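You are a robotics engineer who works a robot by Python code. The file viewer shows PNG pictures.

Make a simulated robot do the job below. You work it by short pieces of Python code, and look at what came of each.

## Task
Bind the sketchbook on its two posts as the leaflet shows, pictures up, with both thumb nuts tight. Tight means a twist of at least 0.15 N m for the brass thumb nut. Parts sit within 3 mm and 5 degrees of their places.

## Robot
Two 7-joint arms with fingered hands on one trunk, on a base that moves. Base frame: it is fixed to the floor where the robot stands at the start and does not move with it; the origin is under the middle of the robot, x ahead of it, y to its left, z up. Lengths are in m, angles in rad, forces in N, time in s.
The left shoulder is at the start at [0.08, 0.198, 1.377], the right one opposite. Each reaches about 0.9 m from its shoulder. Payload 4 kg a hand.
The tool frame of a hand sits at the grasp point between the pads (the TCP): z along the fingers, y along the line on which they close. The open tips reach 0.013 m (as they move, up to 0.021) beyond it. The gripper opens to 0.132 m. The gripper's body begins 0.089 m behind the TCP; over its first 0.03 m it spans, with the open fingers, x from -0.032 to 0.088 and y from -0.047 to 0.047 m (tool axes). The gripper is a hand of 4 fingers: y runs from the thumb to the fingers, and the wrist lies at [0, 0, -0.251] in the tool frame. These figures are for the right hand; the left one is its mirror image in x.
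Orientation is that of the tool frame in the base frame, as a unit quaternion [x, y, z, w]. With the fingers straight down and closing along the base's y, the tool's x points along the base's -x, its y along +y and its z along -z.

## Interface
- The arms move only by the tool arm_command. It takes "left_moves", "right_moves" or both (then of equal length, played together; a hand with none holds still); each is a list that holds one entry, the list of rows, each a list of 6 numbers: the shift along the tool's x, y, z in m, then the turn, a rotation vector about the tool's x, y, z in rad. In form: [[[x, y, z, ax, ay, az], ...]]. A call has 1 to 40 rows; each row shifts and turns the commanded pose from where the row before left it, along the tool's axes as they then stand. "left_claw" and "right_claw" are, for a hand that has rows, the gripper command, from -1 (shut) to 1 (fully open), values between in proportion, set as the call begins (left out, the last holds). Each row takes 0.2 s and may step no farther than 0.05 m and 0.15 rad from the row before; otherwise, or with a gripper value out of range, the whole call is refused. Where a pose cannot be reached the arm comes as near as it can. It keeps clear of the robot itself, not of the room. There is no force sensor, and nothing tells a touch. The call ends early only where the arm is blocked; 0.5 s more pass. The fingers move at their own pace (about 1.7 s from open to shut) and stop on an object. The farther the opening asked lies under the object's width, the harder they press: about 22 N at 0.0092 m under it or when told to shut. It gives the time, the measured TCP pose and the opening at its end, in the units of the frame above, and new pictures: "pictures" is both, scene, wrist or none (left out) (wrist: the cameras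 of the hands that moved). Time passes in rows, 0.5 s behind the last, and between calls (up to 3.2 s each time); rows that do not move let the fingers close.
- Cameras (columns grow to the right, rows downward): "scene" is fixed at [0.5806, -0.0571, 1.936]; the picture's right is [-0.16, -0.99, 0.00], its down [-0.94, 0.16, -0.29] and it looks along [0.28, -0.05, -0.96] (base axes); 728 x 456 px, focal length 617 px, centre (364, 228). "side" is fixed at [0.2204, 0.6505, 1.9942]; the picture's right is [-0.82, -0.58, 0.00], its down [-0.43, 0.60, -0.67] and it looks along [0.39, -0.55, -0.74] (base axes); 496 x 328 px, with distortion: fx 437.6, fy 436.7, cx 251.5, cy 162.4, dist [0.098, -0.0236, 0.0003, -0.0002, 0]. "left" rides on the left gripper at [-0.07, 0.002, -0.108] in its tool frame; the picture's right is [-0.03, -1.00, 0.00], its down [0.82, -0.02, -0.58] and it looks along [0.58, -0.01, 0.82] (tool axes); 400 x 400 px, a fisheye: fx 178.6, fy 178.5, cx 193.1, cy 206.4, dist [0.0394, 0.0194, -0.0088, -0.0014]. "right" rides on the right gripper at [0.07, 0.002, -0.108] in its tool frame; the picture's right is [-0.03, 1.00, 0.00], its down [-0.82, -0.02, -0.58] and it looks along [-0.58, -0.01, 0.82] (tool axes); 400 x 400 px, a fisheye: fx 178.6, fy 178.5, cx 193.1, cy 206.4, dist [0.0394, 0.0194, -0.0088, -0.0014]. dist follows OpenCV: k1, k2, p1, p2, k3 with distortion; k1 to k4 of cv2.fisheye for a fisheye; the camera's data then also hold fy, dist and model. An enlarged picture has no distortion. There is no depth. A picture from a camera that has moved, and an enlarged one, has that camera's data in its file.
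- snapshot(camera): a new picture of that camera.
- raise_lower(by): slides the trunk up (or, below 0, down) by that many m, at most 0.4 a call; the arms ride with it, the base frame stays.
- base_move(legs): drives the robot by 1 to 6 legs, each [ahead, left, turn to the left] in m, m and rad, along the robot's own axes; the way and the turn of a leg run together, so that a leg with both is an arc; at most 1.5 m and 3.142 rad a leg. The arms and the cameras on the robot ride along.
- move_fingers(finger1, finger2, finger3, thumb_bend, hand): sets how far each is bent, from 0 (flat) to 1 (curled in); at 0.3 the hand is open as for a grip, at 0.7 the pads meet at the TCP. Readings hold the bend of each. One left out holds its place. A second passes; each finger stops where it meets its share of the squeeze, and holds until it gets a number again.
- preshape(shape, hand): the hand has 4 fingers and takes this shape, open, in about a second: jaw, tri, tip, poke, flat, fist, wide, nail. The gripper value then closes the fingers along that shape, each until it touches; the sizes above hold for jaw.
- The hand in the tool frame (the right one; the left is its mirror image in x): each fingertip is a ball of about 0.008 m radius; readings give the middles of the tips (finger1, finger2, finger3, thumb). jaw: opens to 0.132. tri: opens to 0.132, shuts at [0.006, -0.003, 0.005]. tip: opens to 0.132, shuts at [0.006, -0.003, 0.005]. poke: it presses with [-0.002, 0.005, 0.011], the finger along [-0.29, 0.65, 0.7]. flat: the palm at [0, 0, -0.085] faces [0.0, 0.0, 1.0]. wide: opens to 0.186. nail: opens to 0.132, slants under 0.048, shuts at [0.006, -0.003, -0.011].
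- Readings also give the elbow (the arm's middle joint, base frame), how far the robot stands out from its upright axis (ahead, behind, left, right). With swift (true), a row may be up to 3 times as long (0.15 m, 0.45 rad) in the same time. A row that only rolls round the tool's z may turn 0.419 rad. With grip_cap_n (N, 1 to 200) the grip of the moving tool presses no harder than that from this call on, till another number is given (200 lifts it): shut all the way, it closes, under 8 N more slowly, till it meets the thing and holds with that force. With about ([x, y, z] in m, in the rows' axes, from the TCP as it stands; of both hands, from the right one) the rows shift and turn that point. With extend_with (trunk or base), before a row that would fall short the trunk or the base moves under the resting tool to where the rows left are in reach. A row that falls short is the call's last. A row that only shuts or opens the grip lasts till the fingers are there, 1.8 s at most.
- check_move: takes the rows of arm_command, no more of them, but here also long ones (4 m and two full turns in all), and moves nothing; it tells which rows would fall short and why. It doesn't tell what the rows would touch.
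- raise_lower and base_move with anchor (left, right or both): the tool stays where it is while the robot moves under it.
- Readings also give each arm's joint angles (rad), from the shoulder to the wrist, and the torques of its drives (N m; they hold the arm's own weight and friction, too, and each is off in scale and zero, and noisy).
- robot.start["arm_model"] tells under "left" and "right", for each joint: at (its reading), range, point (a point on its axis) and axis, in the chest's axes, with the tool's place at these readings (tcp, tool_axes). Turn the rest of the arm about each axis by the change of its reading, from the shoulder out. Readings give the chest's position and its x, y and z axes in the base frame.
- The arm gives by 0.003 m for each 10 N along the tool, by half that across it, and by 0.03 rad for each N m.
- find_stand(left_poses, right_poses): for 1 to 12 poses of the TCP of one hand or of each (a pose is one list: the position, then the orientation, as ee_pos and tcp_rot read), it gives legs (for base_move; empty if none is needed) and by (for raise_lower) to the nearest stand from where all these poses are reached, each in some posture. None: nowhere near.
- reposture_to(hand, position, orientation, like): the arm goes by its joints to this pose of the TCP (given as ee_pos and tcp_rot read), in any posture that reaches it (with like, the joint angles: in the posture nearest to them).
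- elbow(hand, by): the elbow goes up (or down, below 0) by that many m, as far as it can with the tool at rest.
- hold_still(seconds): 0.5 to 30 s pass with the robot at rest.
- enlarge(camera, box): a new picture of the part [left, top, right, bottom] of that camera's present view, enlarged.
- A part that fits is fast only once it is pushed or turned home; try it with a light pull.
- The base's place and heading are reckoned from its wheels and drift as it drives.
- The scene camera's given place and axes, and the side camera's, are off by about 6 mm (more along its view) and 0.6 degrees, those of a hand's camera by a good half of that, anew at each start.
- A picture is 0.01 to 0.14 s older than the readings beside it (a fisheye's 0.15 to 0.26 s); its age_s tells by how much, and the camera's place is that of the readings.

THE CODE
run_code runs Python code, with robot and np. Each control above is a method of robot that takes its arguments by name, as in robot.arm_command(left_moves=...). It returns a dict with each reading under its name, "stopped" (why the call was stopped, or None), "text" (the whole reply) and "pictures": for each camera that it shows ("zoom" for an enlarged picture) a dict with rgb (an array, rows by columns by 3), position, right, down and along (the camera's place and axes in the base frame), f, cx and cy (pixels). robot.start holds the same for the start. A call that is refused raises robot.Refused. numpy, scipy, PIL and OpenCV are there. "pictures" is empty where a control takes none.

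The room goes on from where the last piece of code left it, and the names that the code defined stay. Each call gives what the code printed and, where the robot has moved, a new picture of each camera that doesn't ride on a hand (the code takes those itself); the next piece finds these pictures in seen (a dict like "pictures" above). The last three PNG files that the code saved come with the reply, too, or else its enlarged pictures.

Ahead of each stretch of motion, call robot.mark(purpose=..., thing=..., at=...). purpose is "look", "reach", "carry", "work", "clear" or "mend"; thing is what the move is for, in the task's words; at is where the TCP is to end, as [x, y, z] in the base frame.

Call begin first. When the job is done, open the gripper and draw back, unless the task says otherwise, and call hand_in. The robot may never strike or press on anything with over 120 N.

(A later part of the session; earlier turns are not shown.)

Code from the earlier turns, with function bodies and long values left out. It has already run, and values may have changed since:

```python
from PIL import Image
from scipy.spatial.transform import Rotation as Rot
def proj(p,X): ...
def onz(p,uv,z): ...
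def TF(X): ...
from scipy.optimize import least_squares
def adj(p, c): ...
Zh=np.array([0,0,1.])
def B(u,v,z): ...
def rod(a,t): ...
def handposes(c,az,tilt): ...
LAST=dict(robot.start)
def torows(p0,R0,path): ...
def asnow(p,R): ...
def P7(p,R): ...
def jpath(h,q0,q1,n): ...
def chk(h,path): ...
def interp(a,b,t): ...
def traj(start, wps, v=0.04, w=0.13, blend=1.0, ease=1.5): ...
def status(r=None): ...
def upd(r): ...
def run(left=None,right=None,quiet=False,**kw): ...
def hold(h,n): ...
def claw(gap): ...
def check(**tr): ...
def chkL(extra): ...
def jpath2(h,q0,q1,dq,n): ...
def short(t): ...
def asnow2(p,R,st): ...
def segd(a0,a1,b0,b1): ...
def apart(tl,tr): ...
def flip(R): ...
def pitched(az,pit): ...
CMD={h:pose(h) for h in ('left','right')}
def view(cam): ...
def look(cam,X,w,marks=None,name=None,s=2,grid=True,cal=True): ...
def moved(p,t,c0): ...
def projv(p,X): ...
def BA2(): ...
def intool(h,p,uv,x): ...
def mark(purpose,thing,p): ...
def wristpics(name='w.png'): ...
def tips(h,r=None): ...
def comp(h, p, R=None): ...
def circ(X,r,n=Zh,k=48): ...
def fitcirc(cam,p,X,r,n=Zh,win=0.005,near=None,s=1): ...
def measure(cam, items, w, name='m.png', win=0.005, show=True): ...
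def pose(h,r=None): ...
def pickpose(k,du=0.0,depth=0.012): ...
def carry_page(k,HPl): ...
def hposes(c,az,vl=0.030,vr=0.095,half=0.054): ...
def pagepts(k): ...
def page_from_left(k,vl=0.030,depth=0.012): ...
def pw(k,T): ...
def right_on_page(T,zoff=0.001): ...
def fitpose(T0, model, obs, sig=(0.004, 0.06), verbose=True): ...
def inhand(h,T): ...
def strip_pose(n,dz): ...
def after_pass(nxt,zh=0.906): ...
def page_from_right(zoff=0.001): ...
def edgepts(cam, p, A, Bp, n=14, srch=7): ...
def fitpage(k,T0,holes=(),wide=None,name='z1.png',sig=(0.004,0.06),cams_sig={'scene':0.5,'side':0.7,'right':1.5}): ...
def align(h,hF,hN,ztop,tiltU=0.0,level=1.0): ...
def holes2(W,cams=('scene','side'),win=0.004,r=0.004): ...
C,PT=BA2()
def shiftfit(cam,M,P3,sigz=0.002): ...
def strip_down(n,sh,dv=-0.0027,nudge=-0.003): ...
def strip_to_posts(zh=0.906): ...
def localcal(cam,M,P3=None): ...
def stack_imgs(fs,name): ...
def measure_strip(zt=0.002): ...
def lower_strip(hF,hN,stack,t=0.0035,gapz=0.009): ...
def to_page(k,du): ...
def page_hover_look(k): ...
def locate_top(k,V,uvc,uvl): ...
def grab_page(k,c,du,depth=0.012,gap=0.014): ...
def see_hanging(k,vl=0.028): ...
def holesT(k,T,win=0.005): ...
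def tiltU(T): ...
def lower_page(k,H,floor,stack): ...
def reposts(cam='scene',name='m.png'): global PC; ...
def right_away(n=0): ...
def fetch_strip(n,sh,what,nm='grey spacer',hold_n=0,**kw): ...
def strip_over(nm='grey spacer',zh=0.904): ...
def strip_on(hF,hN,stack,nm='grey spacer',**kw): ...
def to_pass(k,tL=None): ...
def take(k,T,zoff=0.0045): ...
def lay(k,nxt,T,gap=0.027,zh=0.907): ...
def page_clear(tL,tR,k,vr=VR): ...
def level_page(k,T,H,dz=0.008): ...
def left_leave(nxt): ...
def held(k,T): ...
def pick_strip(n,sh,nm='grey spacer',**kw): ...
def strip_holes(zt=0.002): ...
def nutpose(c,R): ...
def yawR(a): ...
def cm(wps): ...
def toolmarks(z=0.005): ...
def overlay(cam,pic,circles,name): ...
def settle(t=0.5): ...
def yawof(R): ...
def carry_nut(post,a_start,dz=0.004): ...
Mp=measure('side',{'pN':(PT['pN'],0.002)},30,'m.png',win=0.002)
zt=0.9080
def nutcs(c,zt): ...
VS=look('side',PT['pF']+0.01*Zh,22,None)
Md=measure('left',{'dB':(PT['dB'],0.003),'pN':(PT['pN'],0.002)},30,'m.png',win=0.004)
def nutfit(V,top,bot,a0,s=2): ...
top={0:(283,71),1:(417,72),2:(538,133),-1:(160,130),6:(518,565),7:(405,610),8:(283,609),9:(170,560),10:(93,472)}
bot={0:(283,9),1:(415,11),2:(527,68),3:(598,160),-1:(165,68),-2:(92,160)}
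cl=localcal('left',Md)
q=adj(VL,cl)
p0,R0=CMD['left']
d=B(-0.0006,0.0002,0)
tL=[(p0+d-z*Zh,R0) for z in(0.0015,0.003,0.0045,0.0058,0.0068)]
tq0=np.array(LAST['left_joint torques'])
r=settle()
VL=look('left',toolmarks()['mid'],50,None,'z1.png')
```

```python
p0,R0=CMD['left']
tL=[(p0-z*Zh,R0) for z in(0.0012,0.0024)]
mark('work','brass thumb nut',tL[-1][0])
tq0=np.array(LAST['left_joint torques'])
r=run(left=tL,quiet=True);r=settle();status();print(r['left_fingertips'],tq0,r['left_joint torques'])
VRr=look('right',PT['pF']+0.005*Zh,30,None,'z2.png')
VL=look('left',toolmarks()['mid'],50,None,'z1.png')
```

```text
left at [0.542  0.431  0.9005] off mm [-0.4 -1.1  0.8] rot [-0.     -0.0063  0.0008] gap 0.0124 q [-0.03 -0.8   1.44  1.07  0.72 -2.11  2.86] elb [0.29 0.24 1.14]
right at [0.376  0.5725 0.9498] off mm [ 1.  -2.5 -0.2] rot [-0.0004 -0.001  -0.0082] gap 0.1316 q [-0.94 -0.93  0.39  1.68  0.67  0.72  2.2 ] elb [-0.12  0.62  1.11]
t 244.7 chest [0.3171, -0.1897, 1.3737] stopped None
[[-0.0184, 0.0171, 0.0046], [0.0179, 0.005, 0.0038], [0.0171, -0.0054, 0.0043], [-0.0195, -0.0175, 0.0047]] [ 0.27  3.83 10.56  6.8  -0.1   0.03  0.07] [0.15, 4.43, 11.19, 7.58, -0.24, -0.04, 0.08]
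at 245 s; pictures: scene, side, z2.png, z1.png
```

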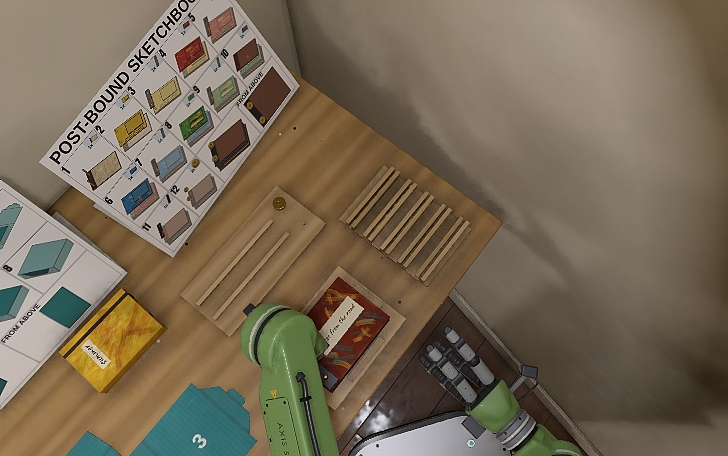

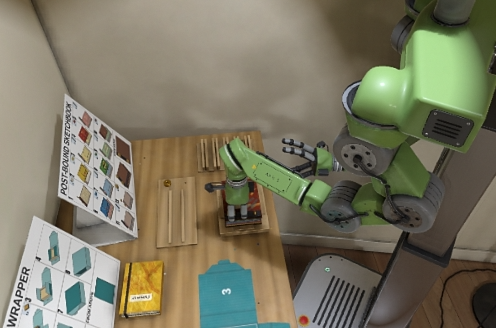

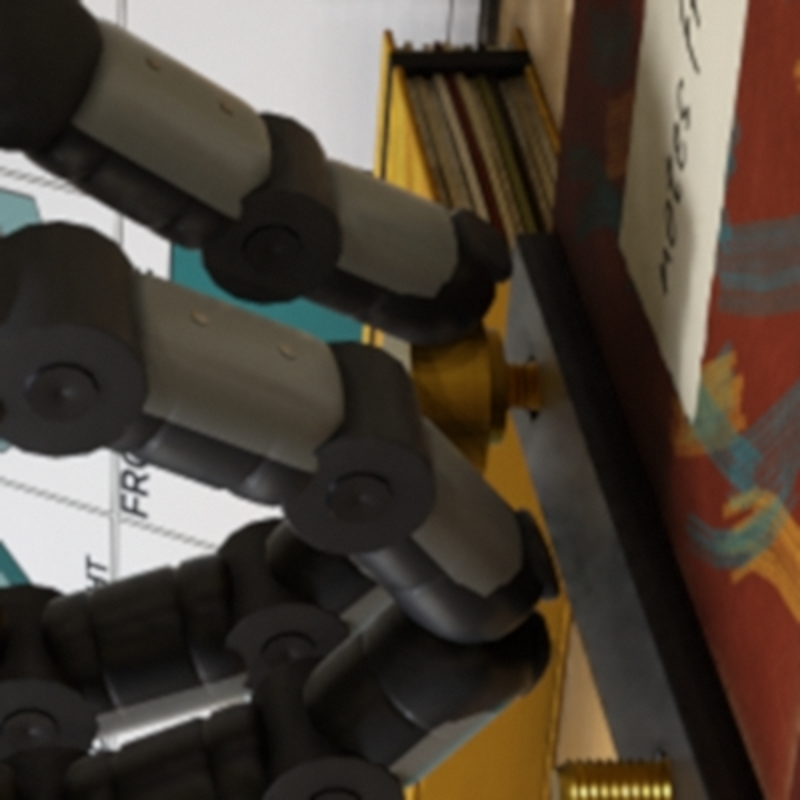

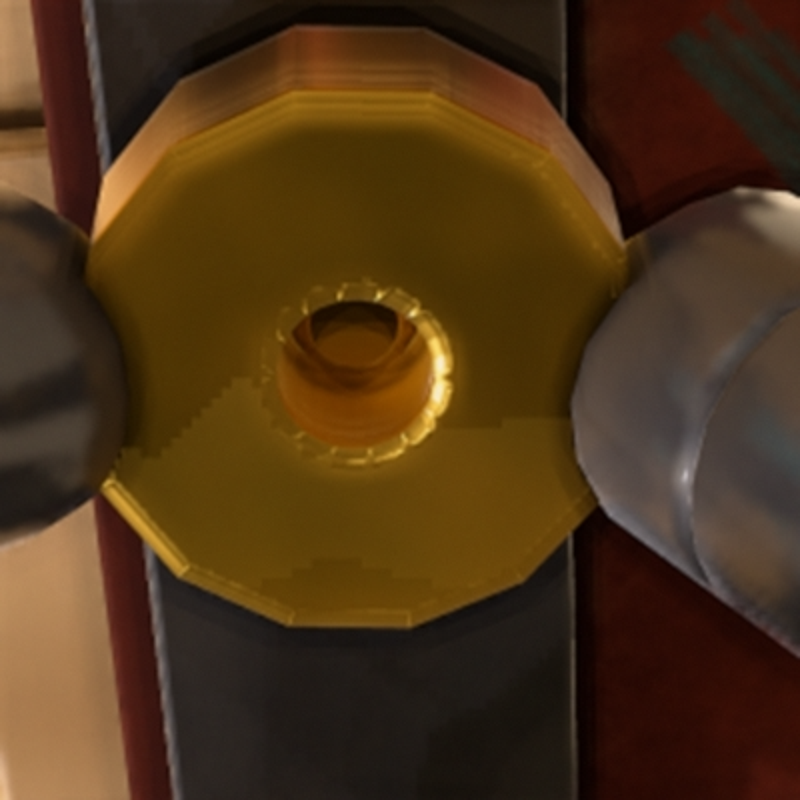

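```python
p0,R0=CMD['left']
tL=[(p0-z*Zh,R0) for z in(0.001,0.002)]
mark('work','brass thumb nut',tL[-1][0])
tq0=np.array(LAST['left_joint torques'])
r=run(left=tL,quiet=True);r=settle();status();print(r['left_fingertips'],tq0,r['left_joint torques'])
VRr=look('right',PT['pF']+0.005*Zh,30,None,'z2.png')
VL=look('left',toolmarks()['mid'],50,None,'z1.png')
```

```text
left at [0.5414 0.4308 0.8989] off mm [-1.  -1.3  1.2] rot [-0.0019 -0.0069  0.0008] gap 0.0125 q [-0.03 -0.8   1.44  1.08  0.72 -2.11  2.86] elb [0.3  0.25 1.15]
right at [0.376  0.5725 0.9497] off mm [ 1.  -2.5 -0.3] rot [-0.0004 -0.001  -0.0082] gap 0.1316 q [-0.94 -0.93  0.39  1.68  0.67  0.72  2.2 ] elb [-0.12  0.62  1.11]
t 245.9 chest [0.3171, -0.1897, 1.3737] stopped None
[[-0.0184, 0.0171, 0.0046], [0.0179, 0.005, 0.0038], [0.0171, -0.0054, 0.0043], [-0.0195, -0.0175, 0.0047]] [ 0.15  4.43 11.19  7.58 -0.24 -0.04  0.08] [0.78, 2.82, 9.33, 5.81, -0.09, -0.12, 0.05]
at 246 s; pictures: scene, side, z2.png, z1.png
```

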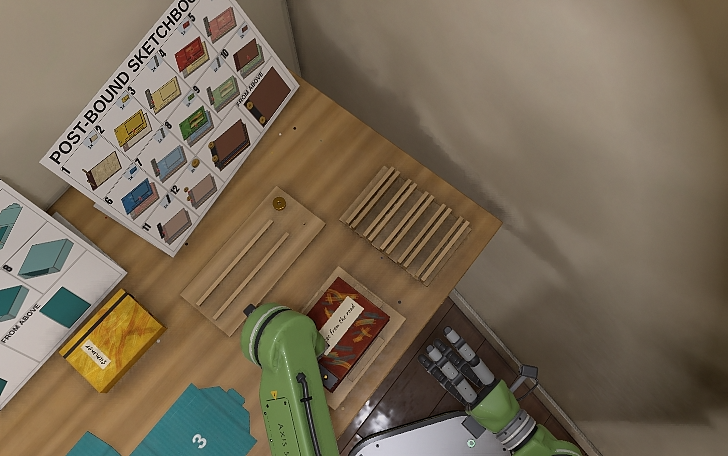

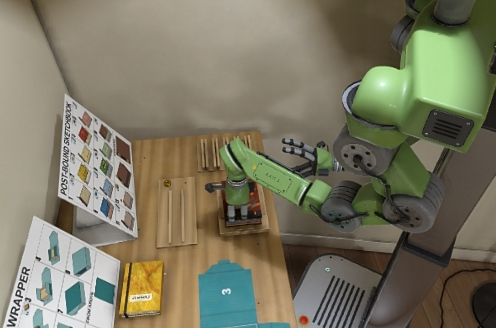

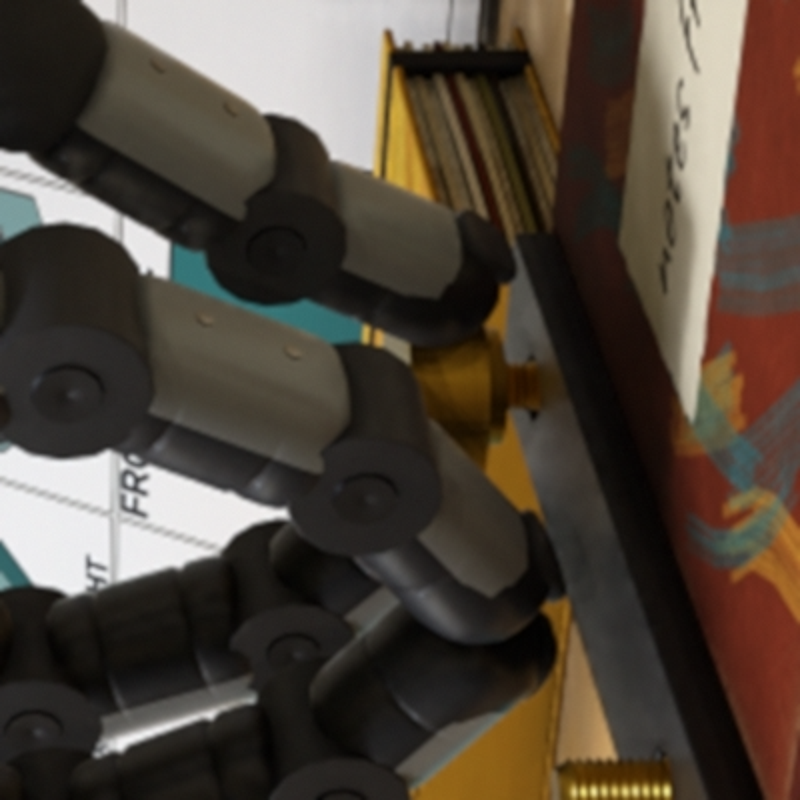

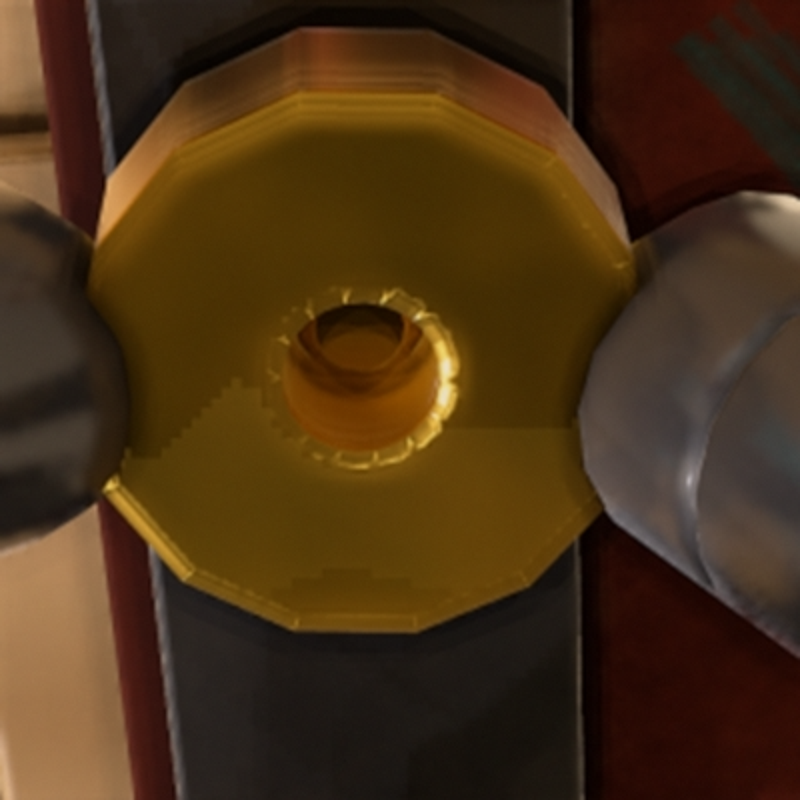

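```python
NX=np.array([-0.0184,-0.0003,0.005])
def ramp(total,w,n0=2):
    n=1
    while True:
        k=np.minimum(1,np.minimum(np.arange(1,n+1),np.arange(n,0,-1))/(n0+1.0))
        if k.sum()*w>=abs(total): return k*total/k.sum()
        n+=1
def rows_about(rows,**kw):
    a=dict(left_moves=[[[float(x) for x in r_] for r_ in rows]],about=[float(x) for x in NX],**kw)
    try: r=robot.arm_command(**a)
    except robot.Refused as e:
        r=robot.arm_command(swift=True,**a)
    upd(r);p,R=CMD['left'];c=p+R@NX
    for r_ in rows: c=c+R@np.array(r_[:3]);R=R@Rot.from_rotvec(r_[3:]).as_matrix()
    CMD['left']=(c-R@NX,R)
    if r['stopped']: print('STOPPED',r['text'])
    return r
def turnrows(da,dz,w=0.28): return [[0,0,dz*x/da,0,0,x] for x in ramp(da,w)]
def cstate():
    p,R=pose('left');pc,Rc=CMD['left']
    print('t',LAST['clock'],'pinch at',TF(p+R@NX).round(4),'cmd',TF(pc+Rc@NX).round(4),'yaw',round(yawof(R),3),round(yawof(Rc),3),'q7',LAST['left_joint angles'][6],'tq',LAST['left_joint torques'],'tips',[t[1] for t in LAST['left_fingertips']])
rows=turnrows(5.7,0.0006,0.25);print(len(rows))
p,R=CMD['left'];c=p+R@NX
mark('work','brass thumb nut',nutpose(c-0.0006*Zh,R@rod(Zh,5.7))[0])
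r=rows_about(rows);cstate();r=settle();cstate()
VRr=look('right',PT['pF']+0.005*Zh,30,None,'z2.png')
VL=look('left',toolmarks()['mid'],50,None,'z1.png')
```

```text
25
t 251.3 pinch at [0.5606 0.4328 0.8938] cmd [0.5607 0.4341 0.8921] yaw 2.648 2.65 q7 -2.473 tq [0.94, 6.13, 8.38, 6.29, -0.52, -0.39, -0.1] tips [0.0171, 0.005, -0.0054, -0.0175]
t 251.8 pinch at [0.5606 0.4327 0.8939] cmd [0.5607 0.4341 0.8921] yaw 2.646 2.65 q7 -2.471 tq [0.82, 5.7, 9.0, 6.69, -0.55, -0.26, 0.0] tips [0.0171, 0.005, -0.0054, -0.0175]
at 252 s; pictures: scene, side, z2.png, z1.png
```

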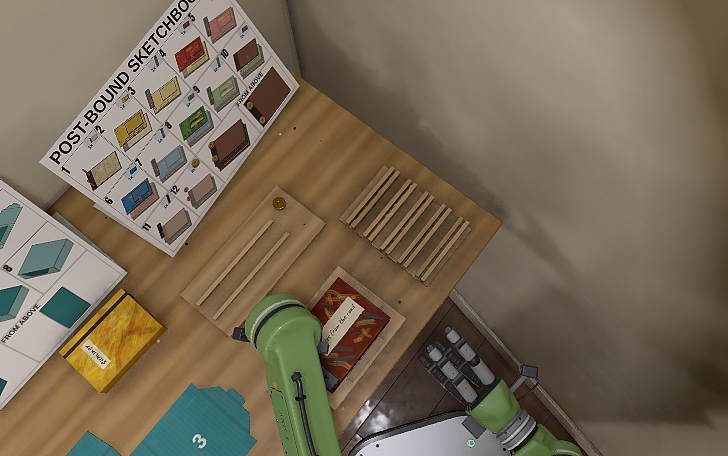

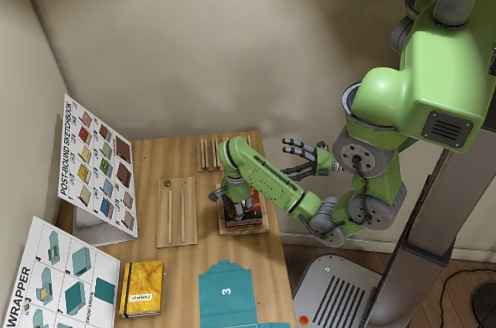

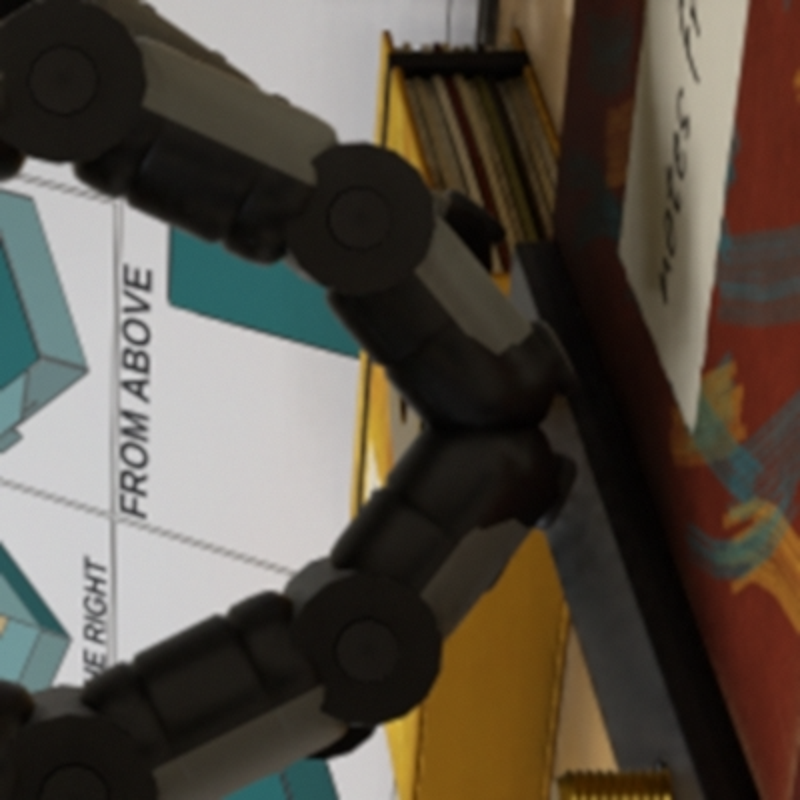

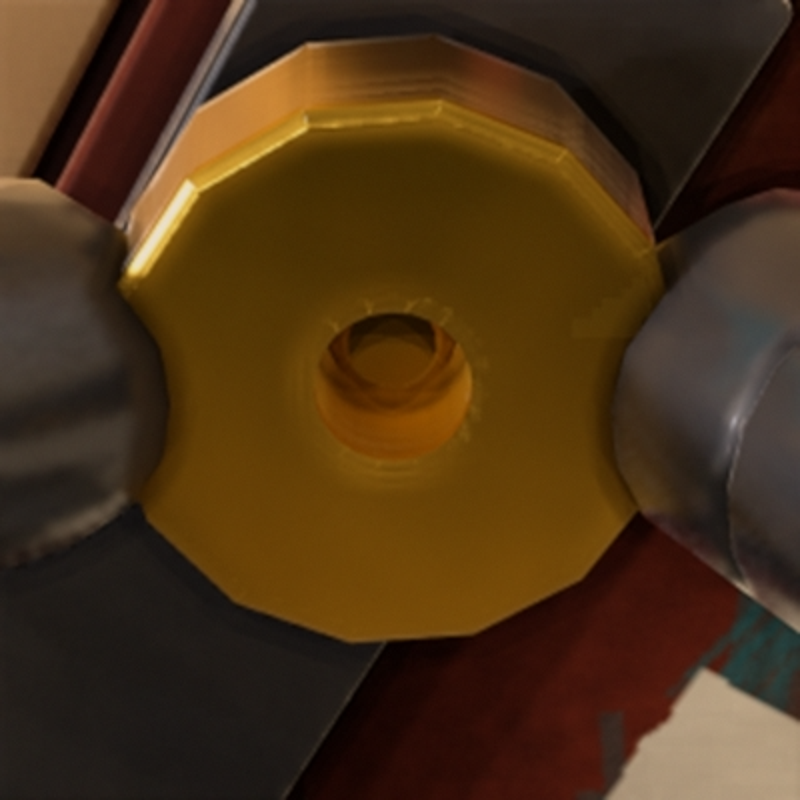

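```python
ZR=[[0,0,0,0,0,0]]
def rows_about(rows,**kw):
    a=dict(left_moves=[[[float(x) for x in r_] for r_ in rows]],about=[float(x) for x in NX],**kw)
    try: r=robot.arm_command(**a)
    except robot.Refused as e:
        print('(swift)');r=robot.arm_command(swift=True,**a)
    upd(r);p,R=CMD['left'];c=p+R@NX
    for r_ in rows: c=c+R@np.array(r_[:3]);R=R@Rot.from_rotvec(r_[3:]).as_matrix()
    CMD['left']=(c-R@NX,R)
    if r['stopped']: print('STOPPED',r['text'])
    return r
def endof(da,dz):
    p,R=CMD['left'];return nutpose(p+R@NX-dz*Zh,R@rod(Zh,da))[0]
def unwind(da=5.7,dz=0.0,gap=0.033):
    mark('reach','brass thumb nut',endof(-da,dz))
    r=rows_about(ZR+turnrows(-da,dz,0.40),left_claw=claw(gap));cstate();return r
r=unwind()
def nutlook(post):
    a_=look('left',toolmarks()['mid'],70,None);b_=look('right',PT[post]+0.002*Zh,30,None)
    Image.fromarray(np.hstack([np.array(a_['im']),np.array(b_['im'])])).save('z1.png');return a_,b_
VL,VRr=nutlook('pF');status()
```

```text
(swift)
t 256.7 pinch at [0.5604 0.4326 0.893 ] cmd [0.5607 0.4341 0.8921] yaw -3.054 -3.05 q7 2.861 tq [0.72, 4.84, 10.7, 7.11, 0.0, -0.07, -0.08] tips [0.0253, 0.0241, -0.0248, -0.025]
left at [0.5421 0.4307 0.8979] off mm [-0.3 -1.4  0.8] rot [-0.0032 -0.0032 -0.0036] gap 0.0336 q [-0.03 -0.82  1.47  1.05  0.72 -2.11  2.86] elb [0.29 0.25 1.14]
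right at [0.3761 0.5727 0.9497] off mm [ 1.1 -2.3 -0.3] rot [-0.0011 -0.0023 -0.007 ] gap 0.1316 q [-0.94 -1.02  0.54  1.6   0.64  0.73  2.22] elb [-0.12  0.62  1.12]
t 256.7 chest [0.3175, -0.1897, 1.3702] stopped None
at 257 s; pictures: scene, side, z1.png
```

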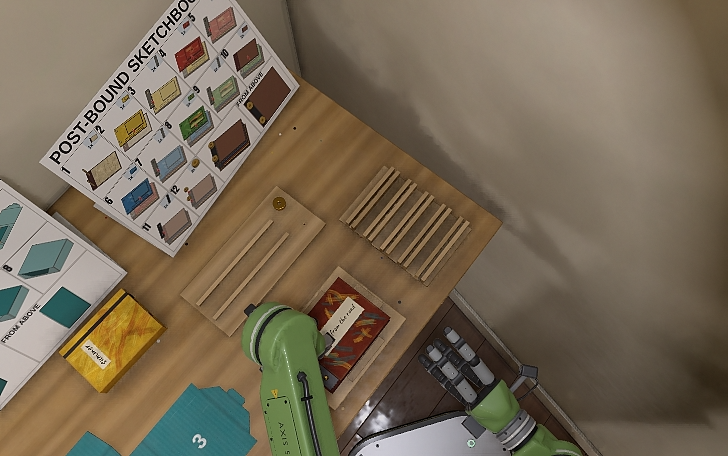

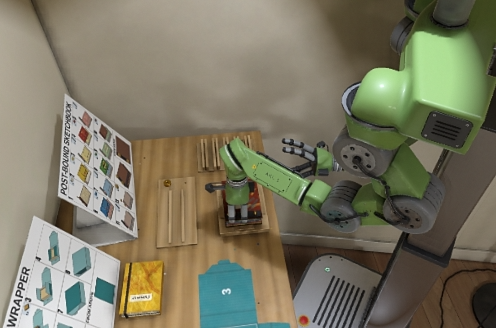

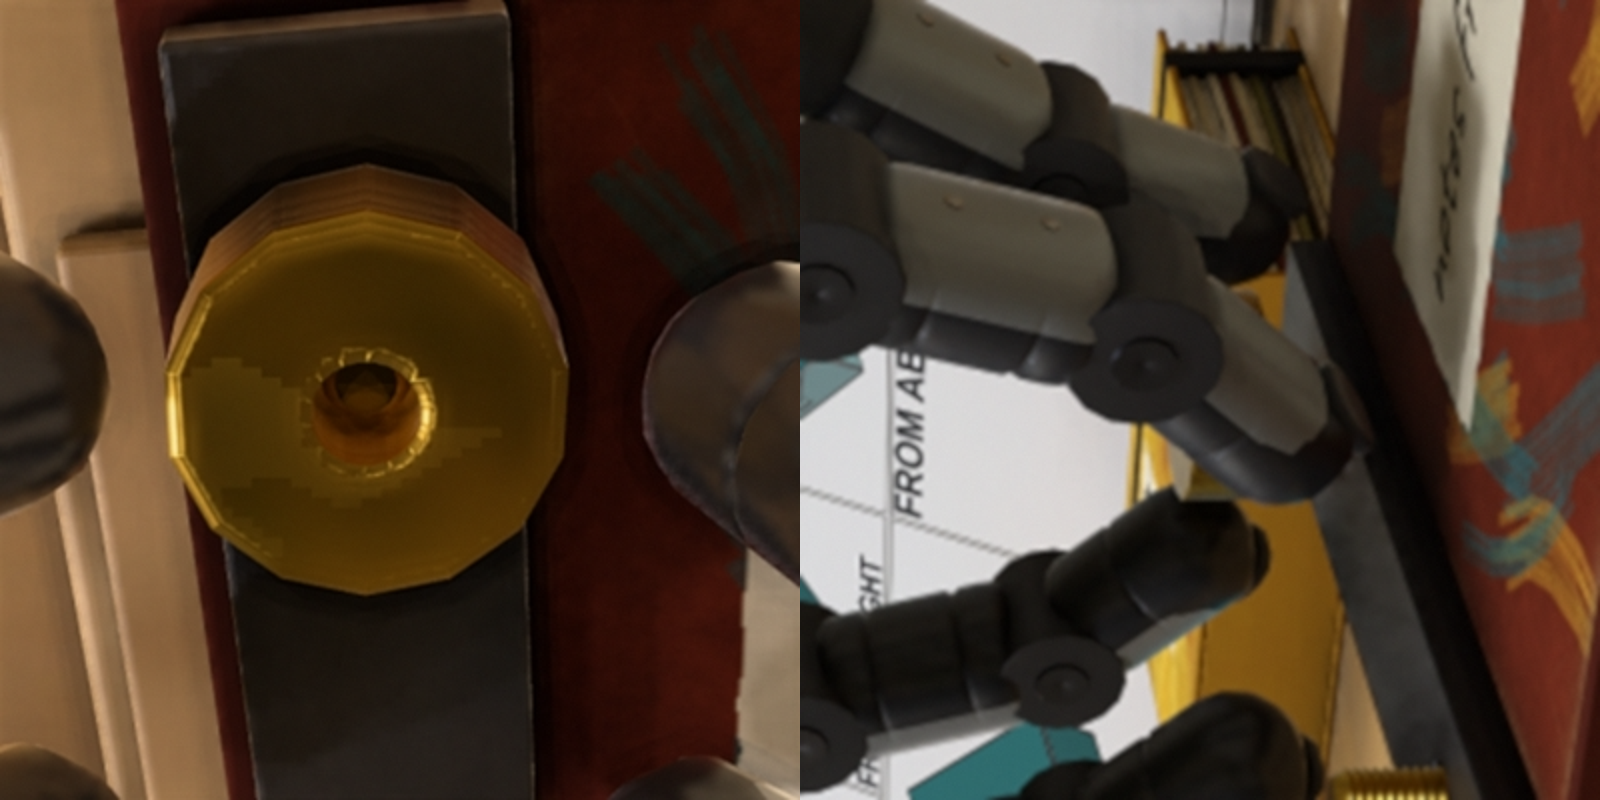

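```python
def stroke(da=5.7,dz=0.0006,w=0.30,gap=0.018,**kw):
    mark('work','brass thumb nut',endof(da,dz))
    r=rows_about(ZR+turnrows(da,dz,w),left_claw=claw(gap),**kw);cstate();return r
r=stroke()
VL,VRr=nutlook('pF')
```

```text
(swift)
t 262.4 pinch at [0.5593 0.4317 0.8923] cmd [0.5607 0.4341 0.8915] yaw 2.648 2.65 q7 -2.475 tq [0.05, 5.05, 8.85, 6.34, -0.06, 0.05, 0.0] tips [0.0178, 0.011, -0.0116, -0.0184]
at 262 s; pictures: scene, side, z1.png
```

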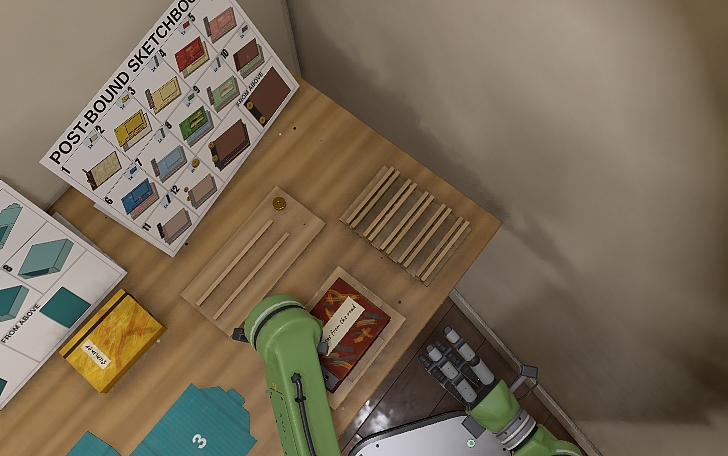

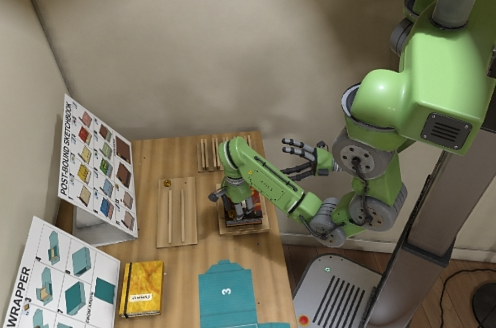

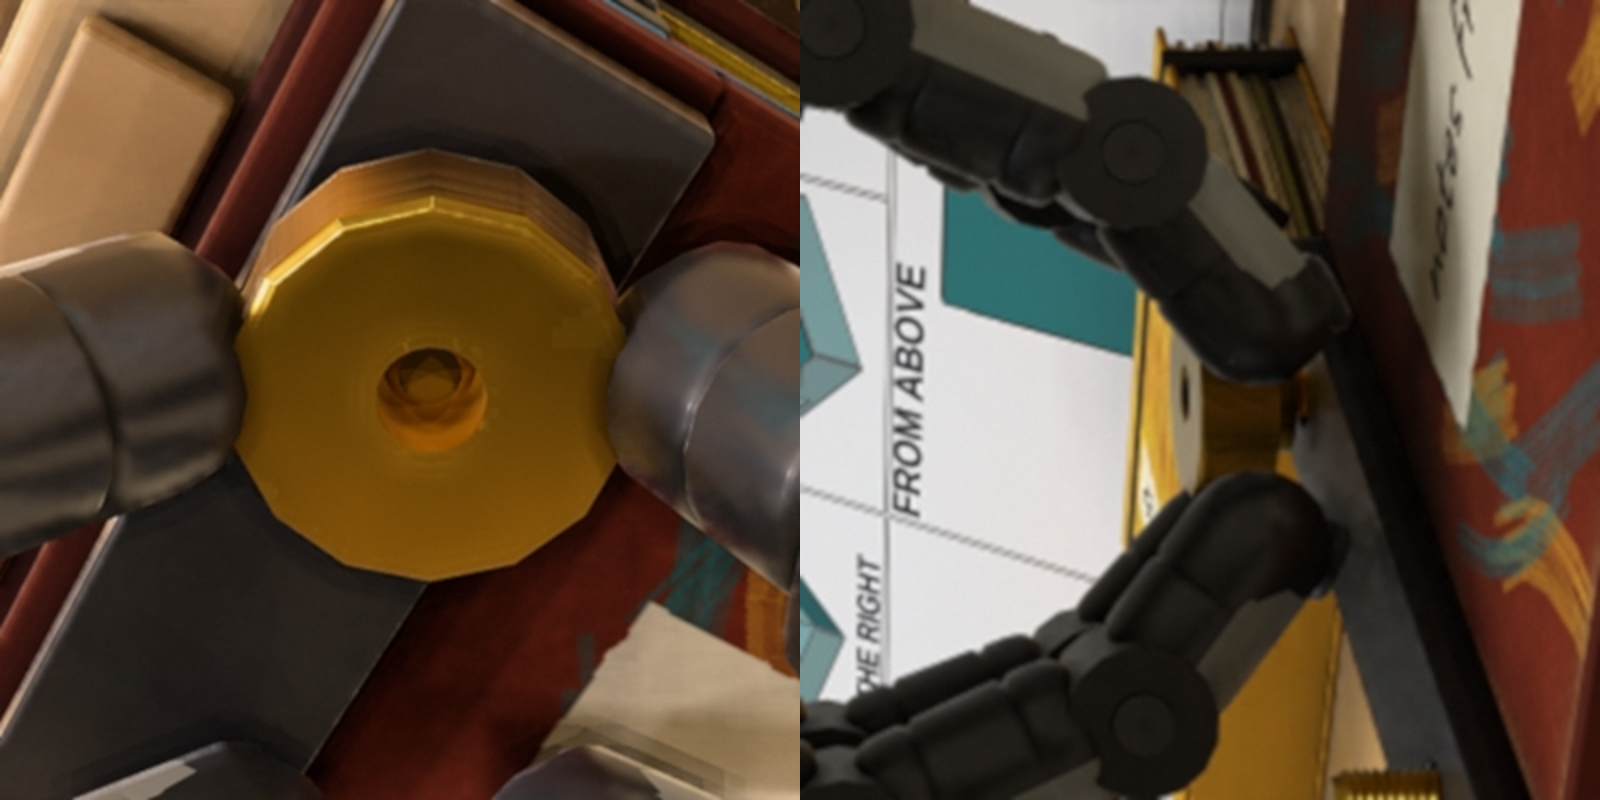

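```python
r=unwind(dz=0.0);r=stroke(dz=0.0005)
a1,b1=nutlook('pF')
r=unwind(dz=-0.0003);r=stroke(dz=0.0006)
a2,b2=nutlook('pF')
Image.fromarray(np.vstack([np.hstack([np.array(a['im']),np.array(b['im'])]) for a,b in((a1,b1),(a2,b2))])).save('z1.png')
```

```text
(swift)
t 267.3 pinch at [0.5593 0.4335 0.8941] cmd [0.5607 0.4341 0.8915] yaw -3.051 -3.05 q7 2.848 tq [0.44, 4.18, 9.88, 7.03, -0.1, -0.01, -0.01] tips [0.024, 0.0241, -0.0236, -0.0254]
(swift)
t 272.6 pinch at [0.561  0.4336 0.8924] cmd [0.5607 0.4341 0.891 ] yaw 2.65 2.65 q7 -2.517 tq [0.32, 4.75, 9.51, 6.49, -0.25, -0.15, -0.02] tips [0.0177, 0.0121, -0.0118, -0.0181]
(swift)
t 277.5 pinch at [0.5593 0.4339 0.8936] cmd [0.5607 0.4341 0.8913] yaw -3.051 -3.05 q7 2.822 tq [1.01, 3.35, 11.34, 6.41, -0.06, 0.05, -0.01] tips [0.0239, 0.025, -0.0241, -0.025]
(swift)
t 282.8 pinch at [0.5599 0.4327 0.8945] cmd [0.5607 0.4341 0.8907] yaw 2.656 2.65 q7 -2.557 tq [0.04, 5.1, 9.24, 6.93, -0.29, -0.08, -0.01] tips [0.0174, 0.0138, -0.0149, -0.0185]
at 283 s; pictures: scene, side, z1.png
```

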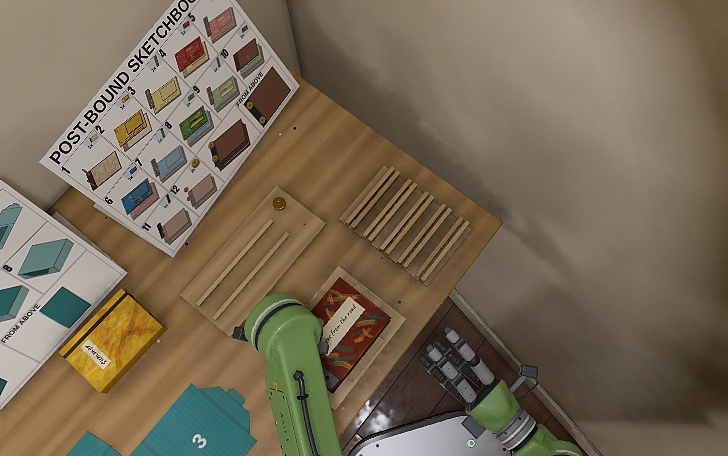

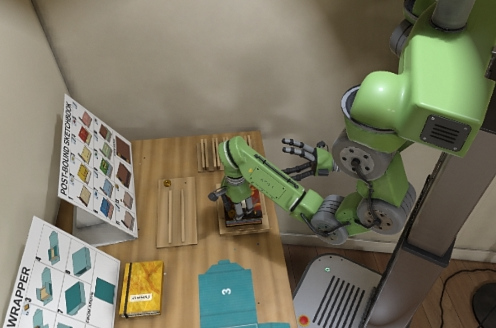

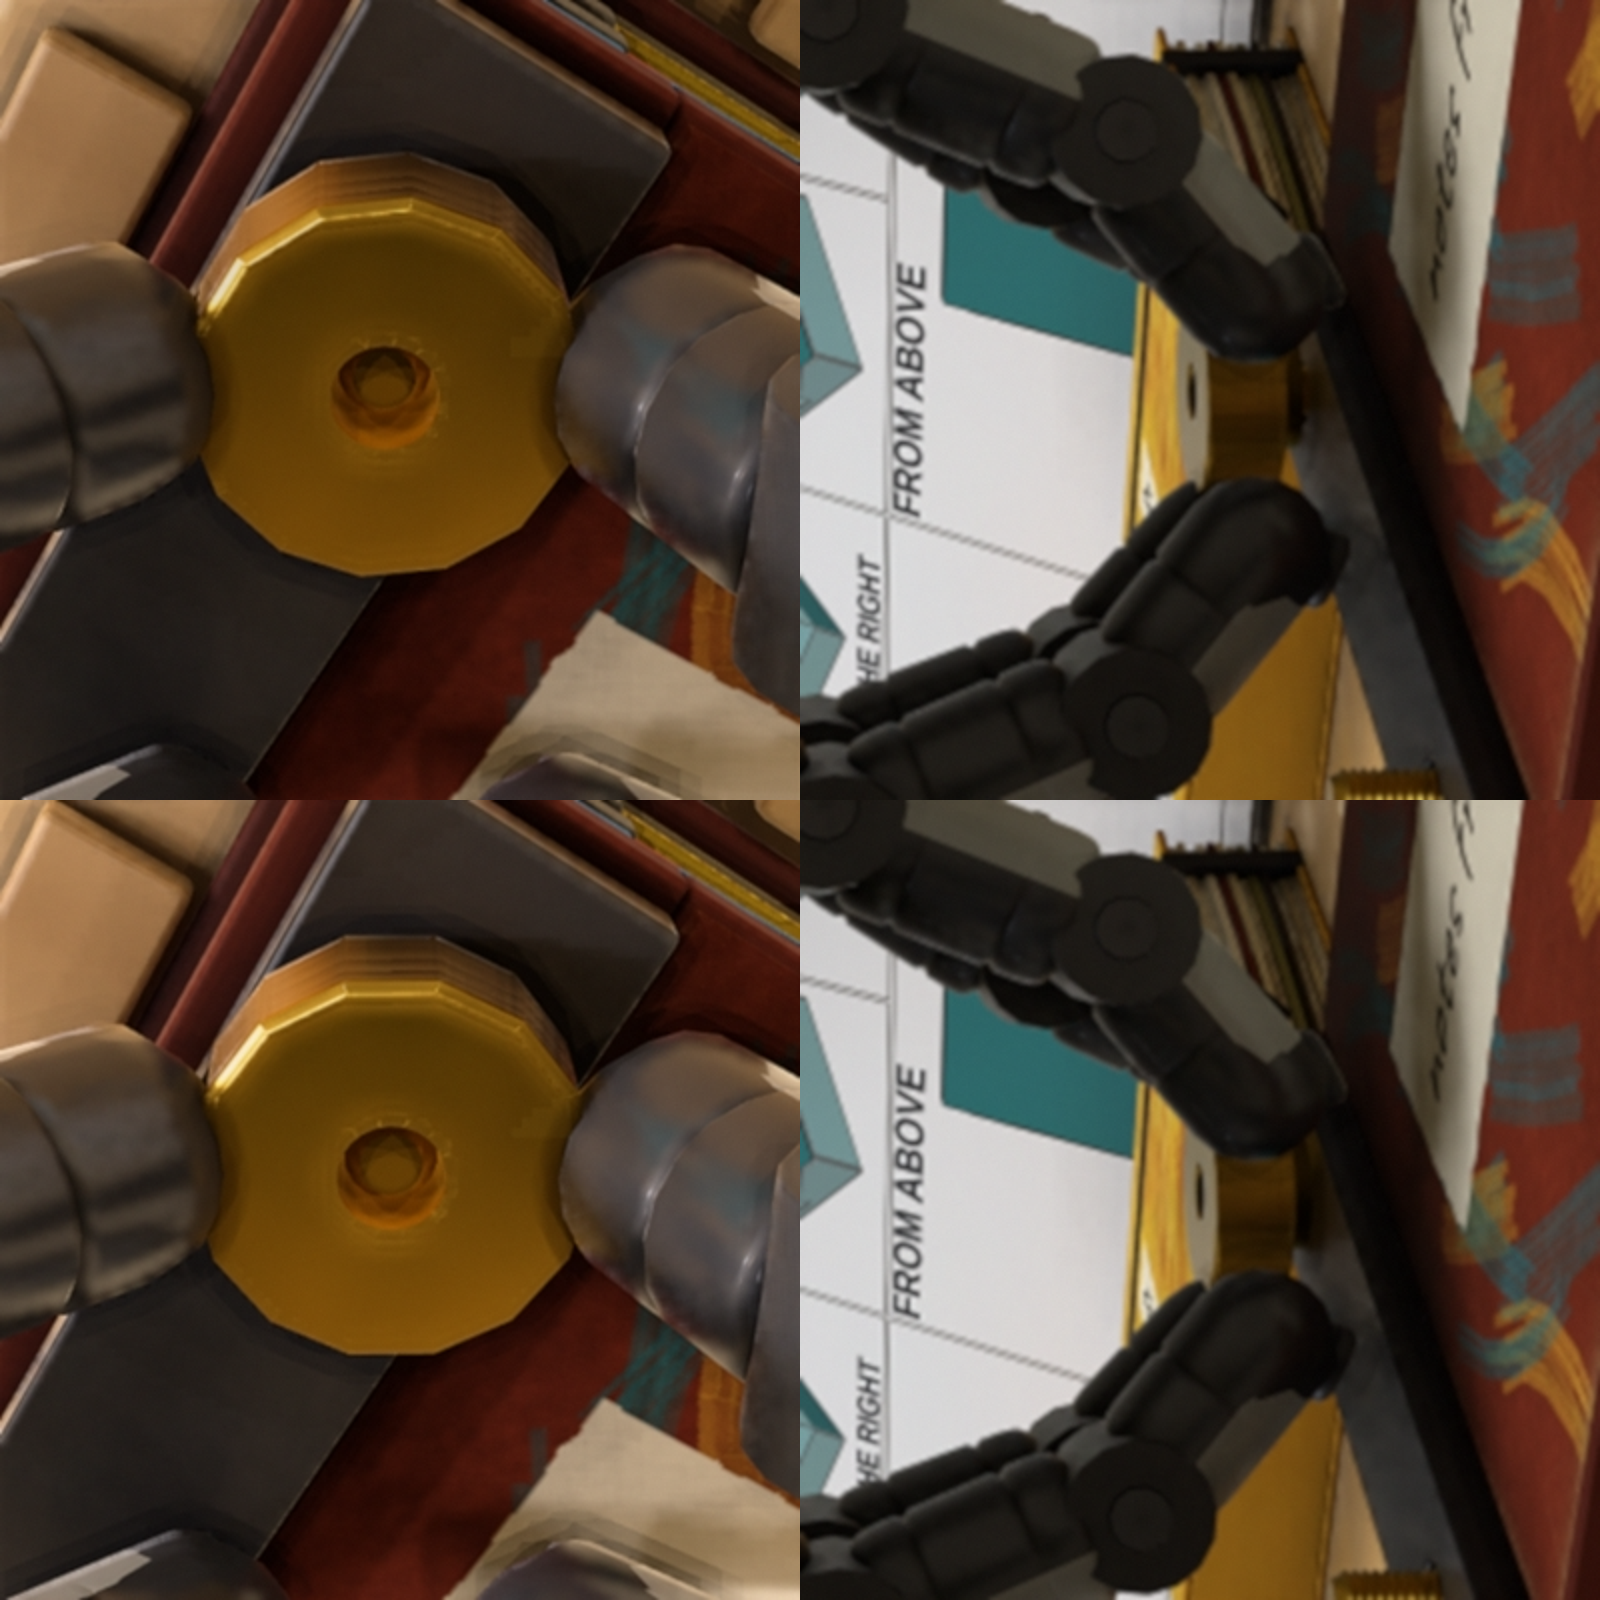

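```python
r=unwind(dz=-0.0002)
mark('work','brass thumb nut',endof(3.0,0.0004))
r=rows_about(ZR+ZR+turnrows(3.0,0.0004,0.28),left_claw=-1.0,grip_cap_n=200);cstate();print(r['left_fingertips'],r['left_bend'])
VL,VRr=nutlook('pF')
```

```text
(swift)
t 287.6 pinch at [0.5605 0.4329 0.8939] cmd [0.5607 0.4341 0.8909] yaw -3.051 -3.05 q7 2.813 tq [0.29, 3.86, 10.99, 6.93, -0.07, -0.11, -0.04] tips [0.0248, 0.0241, -0.0239, -0.0239]
(swift)
t 291.6 pinch at [0.5603 0.4332 0.8942] cmd [0.5607 0.4341 0.8905] yaw -0.048 -0.05 q7 -0.072 tq [-0.58, 6.42, 11.27, 7.34, 0.09, -0.02, -0.01] tips [0.0166, 0.0038, -0.0071, -0.0172]
[[-0.018, 0.0166, 0.0037], [0.0178, 0.0038, 0.0053], [0.0182, -0.0071, 0.0047], [-0.0189, -0.0172, 0.0037]] [0.66, 0.72, 0.71, 0.63]
at 292 s; pictures: scene, side, z1.png
```

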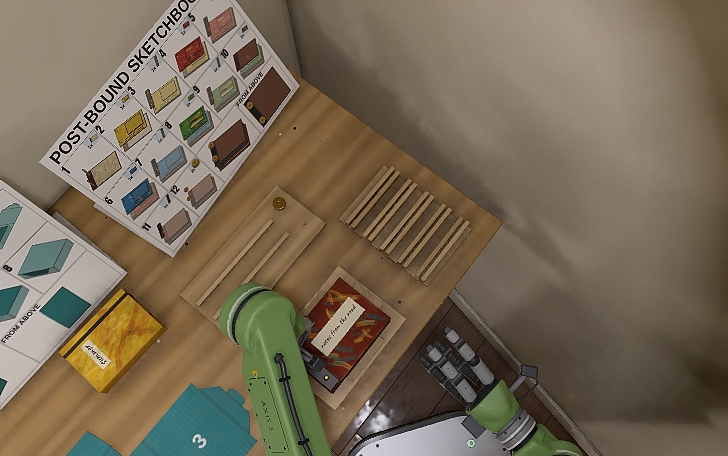

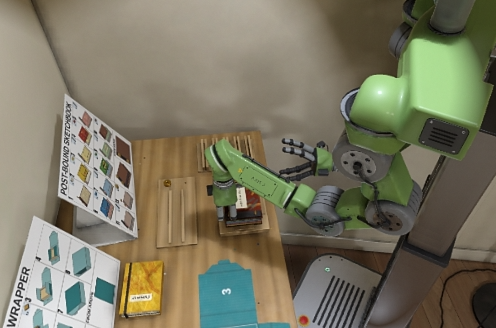

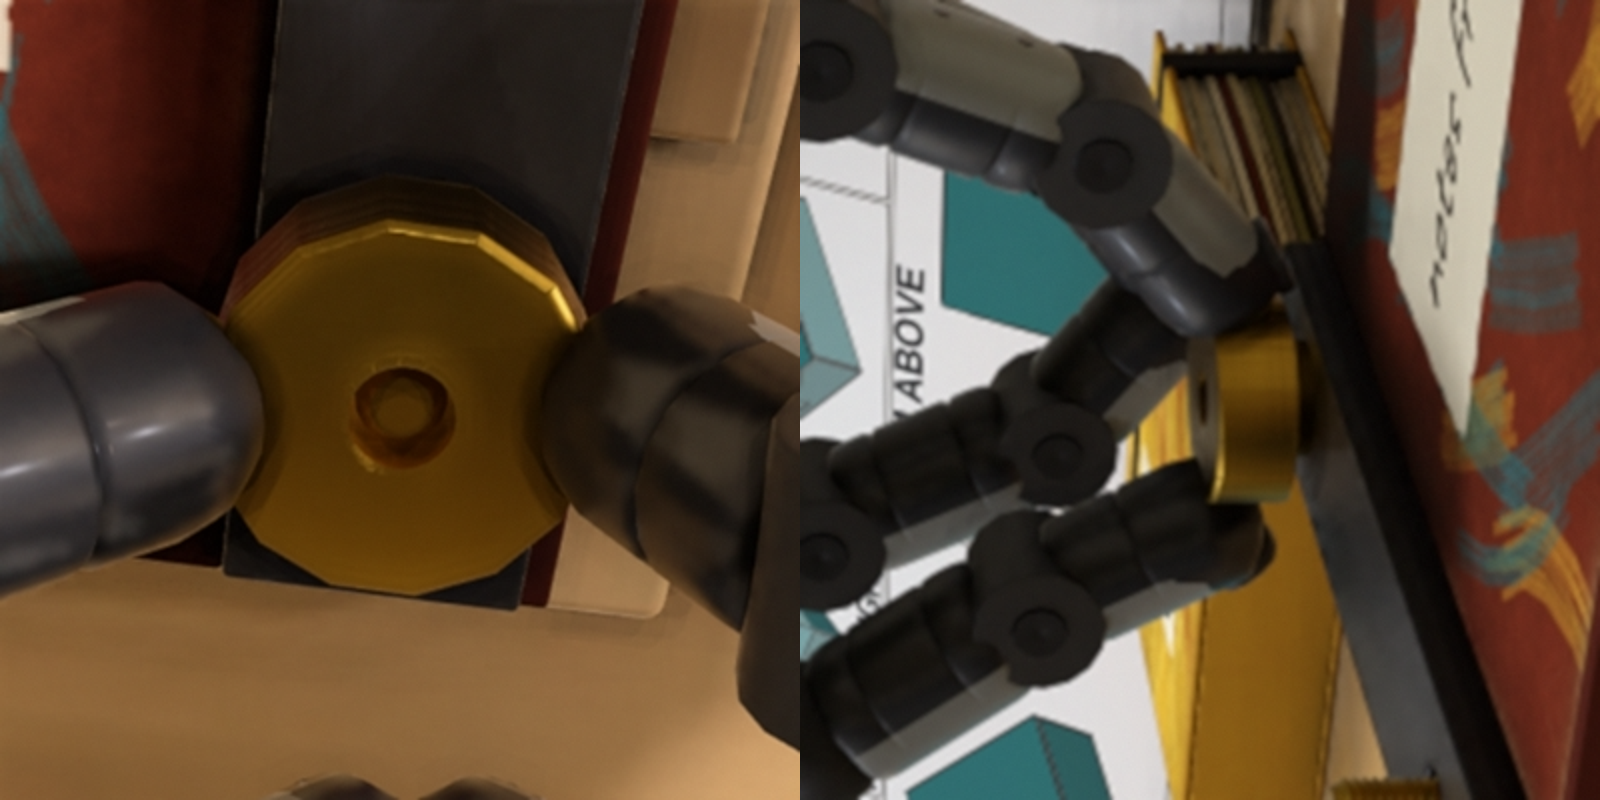

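```python
da=1.4
mark('work','brass thumb nut',endof(da,0.002))
r=rows_about(turnrows(da,0.002,0.2));cstate();print(r['left_fingertips'],r['left_bend'])
r=settle();cstate()
VL,VRr=nutlook('pF')
```

```text
(swift)
t 293.9 pinch at [0.5596 0.4329 0.8917] cmd [0.5607 0.4341 0.8885] yaw 1.357 1.35 q7 -1.33 tq [-0.18, 5.09, 9.13, 6.1, 0.15, 0.0, 0.0] tips [0.0166, 0.0038, -0.0071, -0.0172]
[[-0.018, 0.0166, 0.0037], [0.0178, 0.0038, 0.0053], [0.0182, -0.0071, 0.0047], [-0.0189, -0.0172, 0.0037]] [0.66, 0.72, 0.71, 0.63]
t 294.4 pinch at [0.5596 0.4328 0.8917] cmd [0.5607 0.4341 0.8885] yaw 1.357 1.35 q7 -1.33 tq [-0.65, 5.12, 9.27, 5.92, 0.2, 0.24, -0.02] tips [0.0166, 0.0038, -0.0071, -0.0172]
at 294 s; pictures: scene, side, z1.png
```

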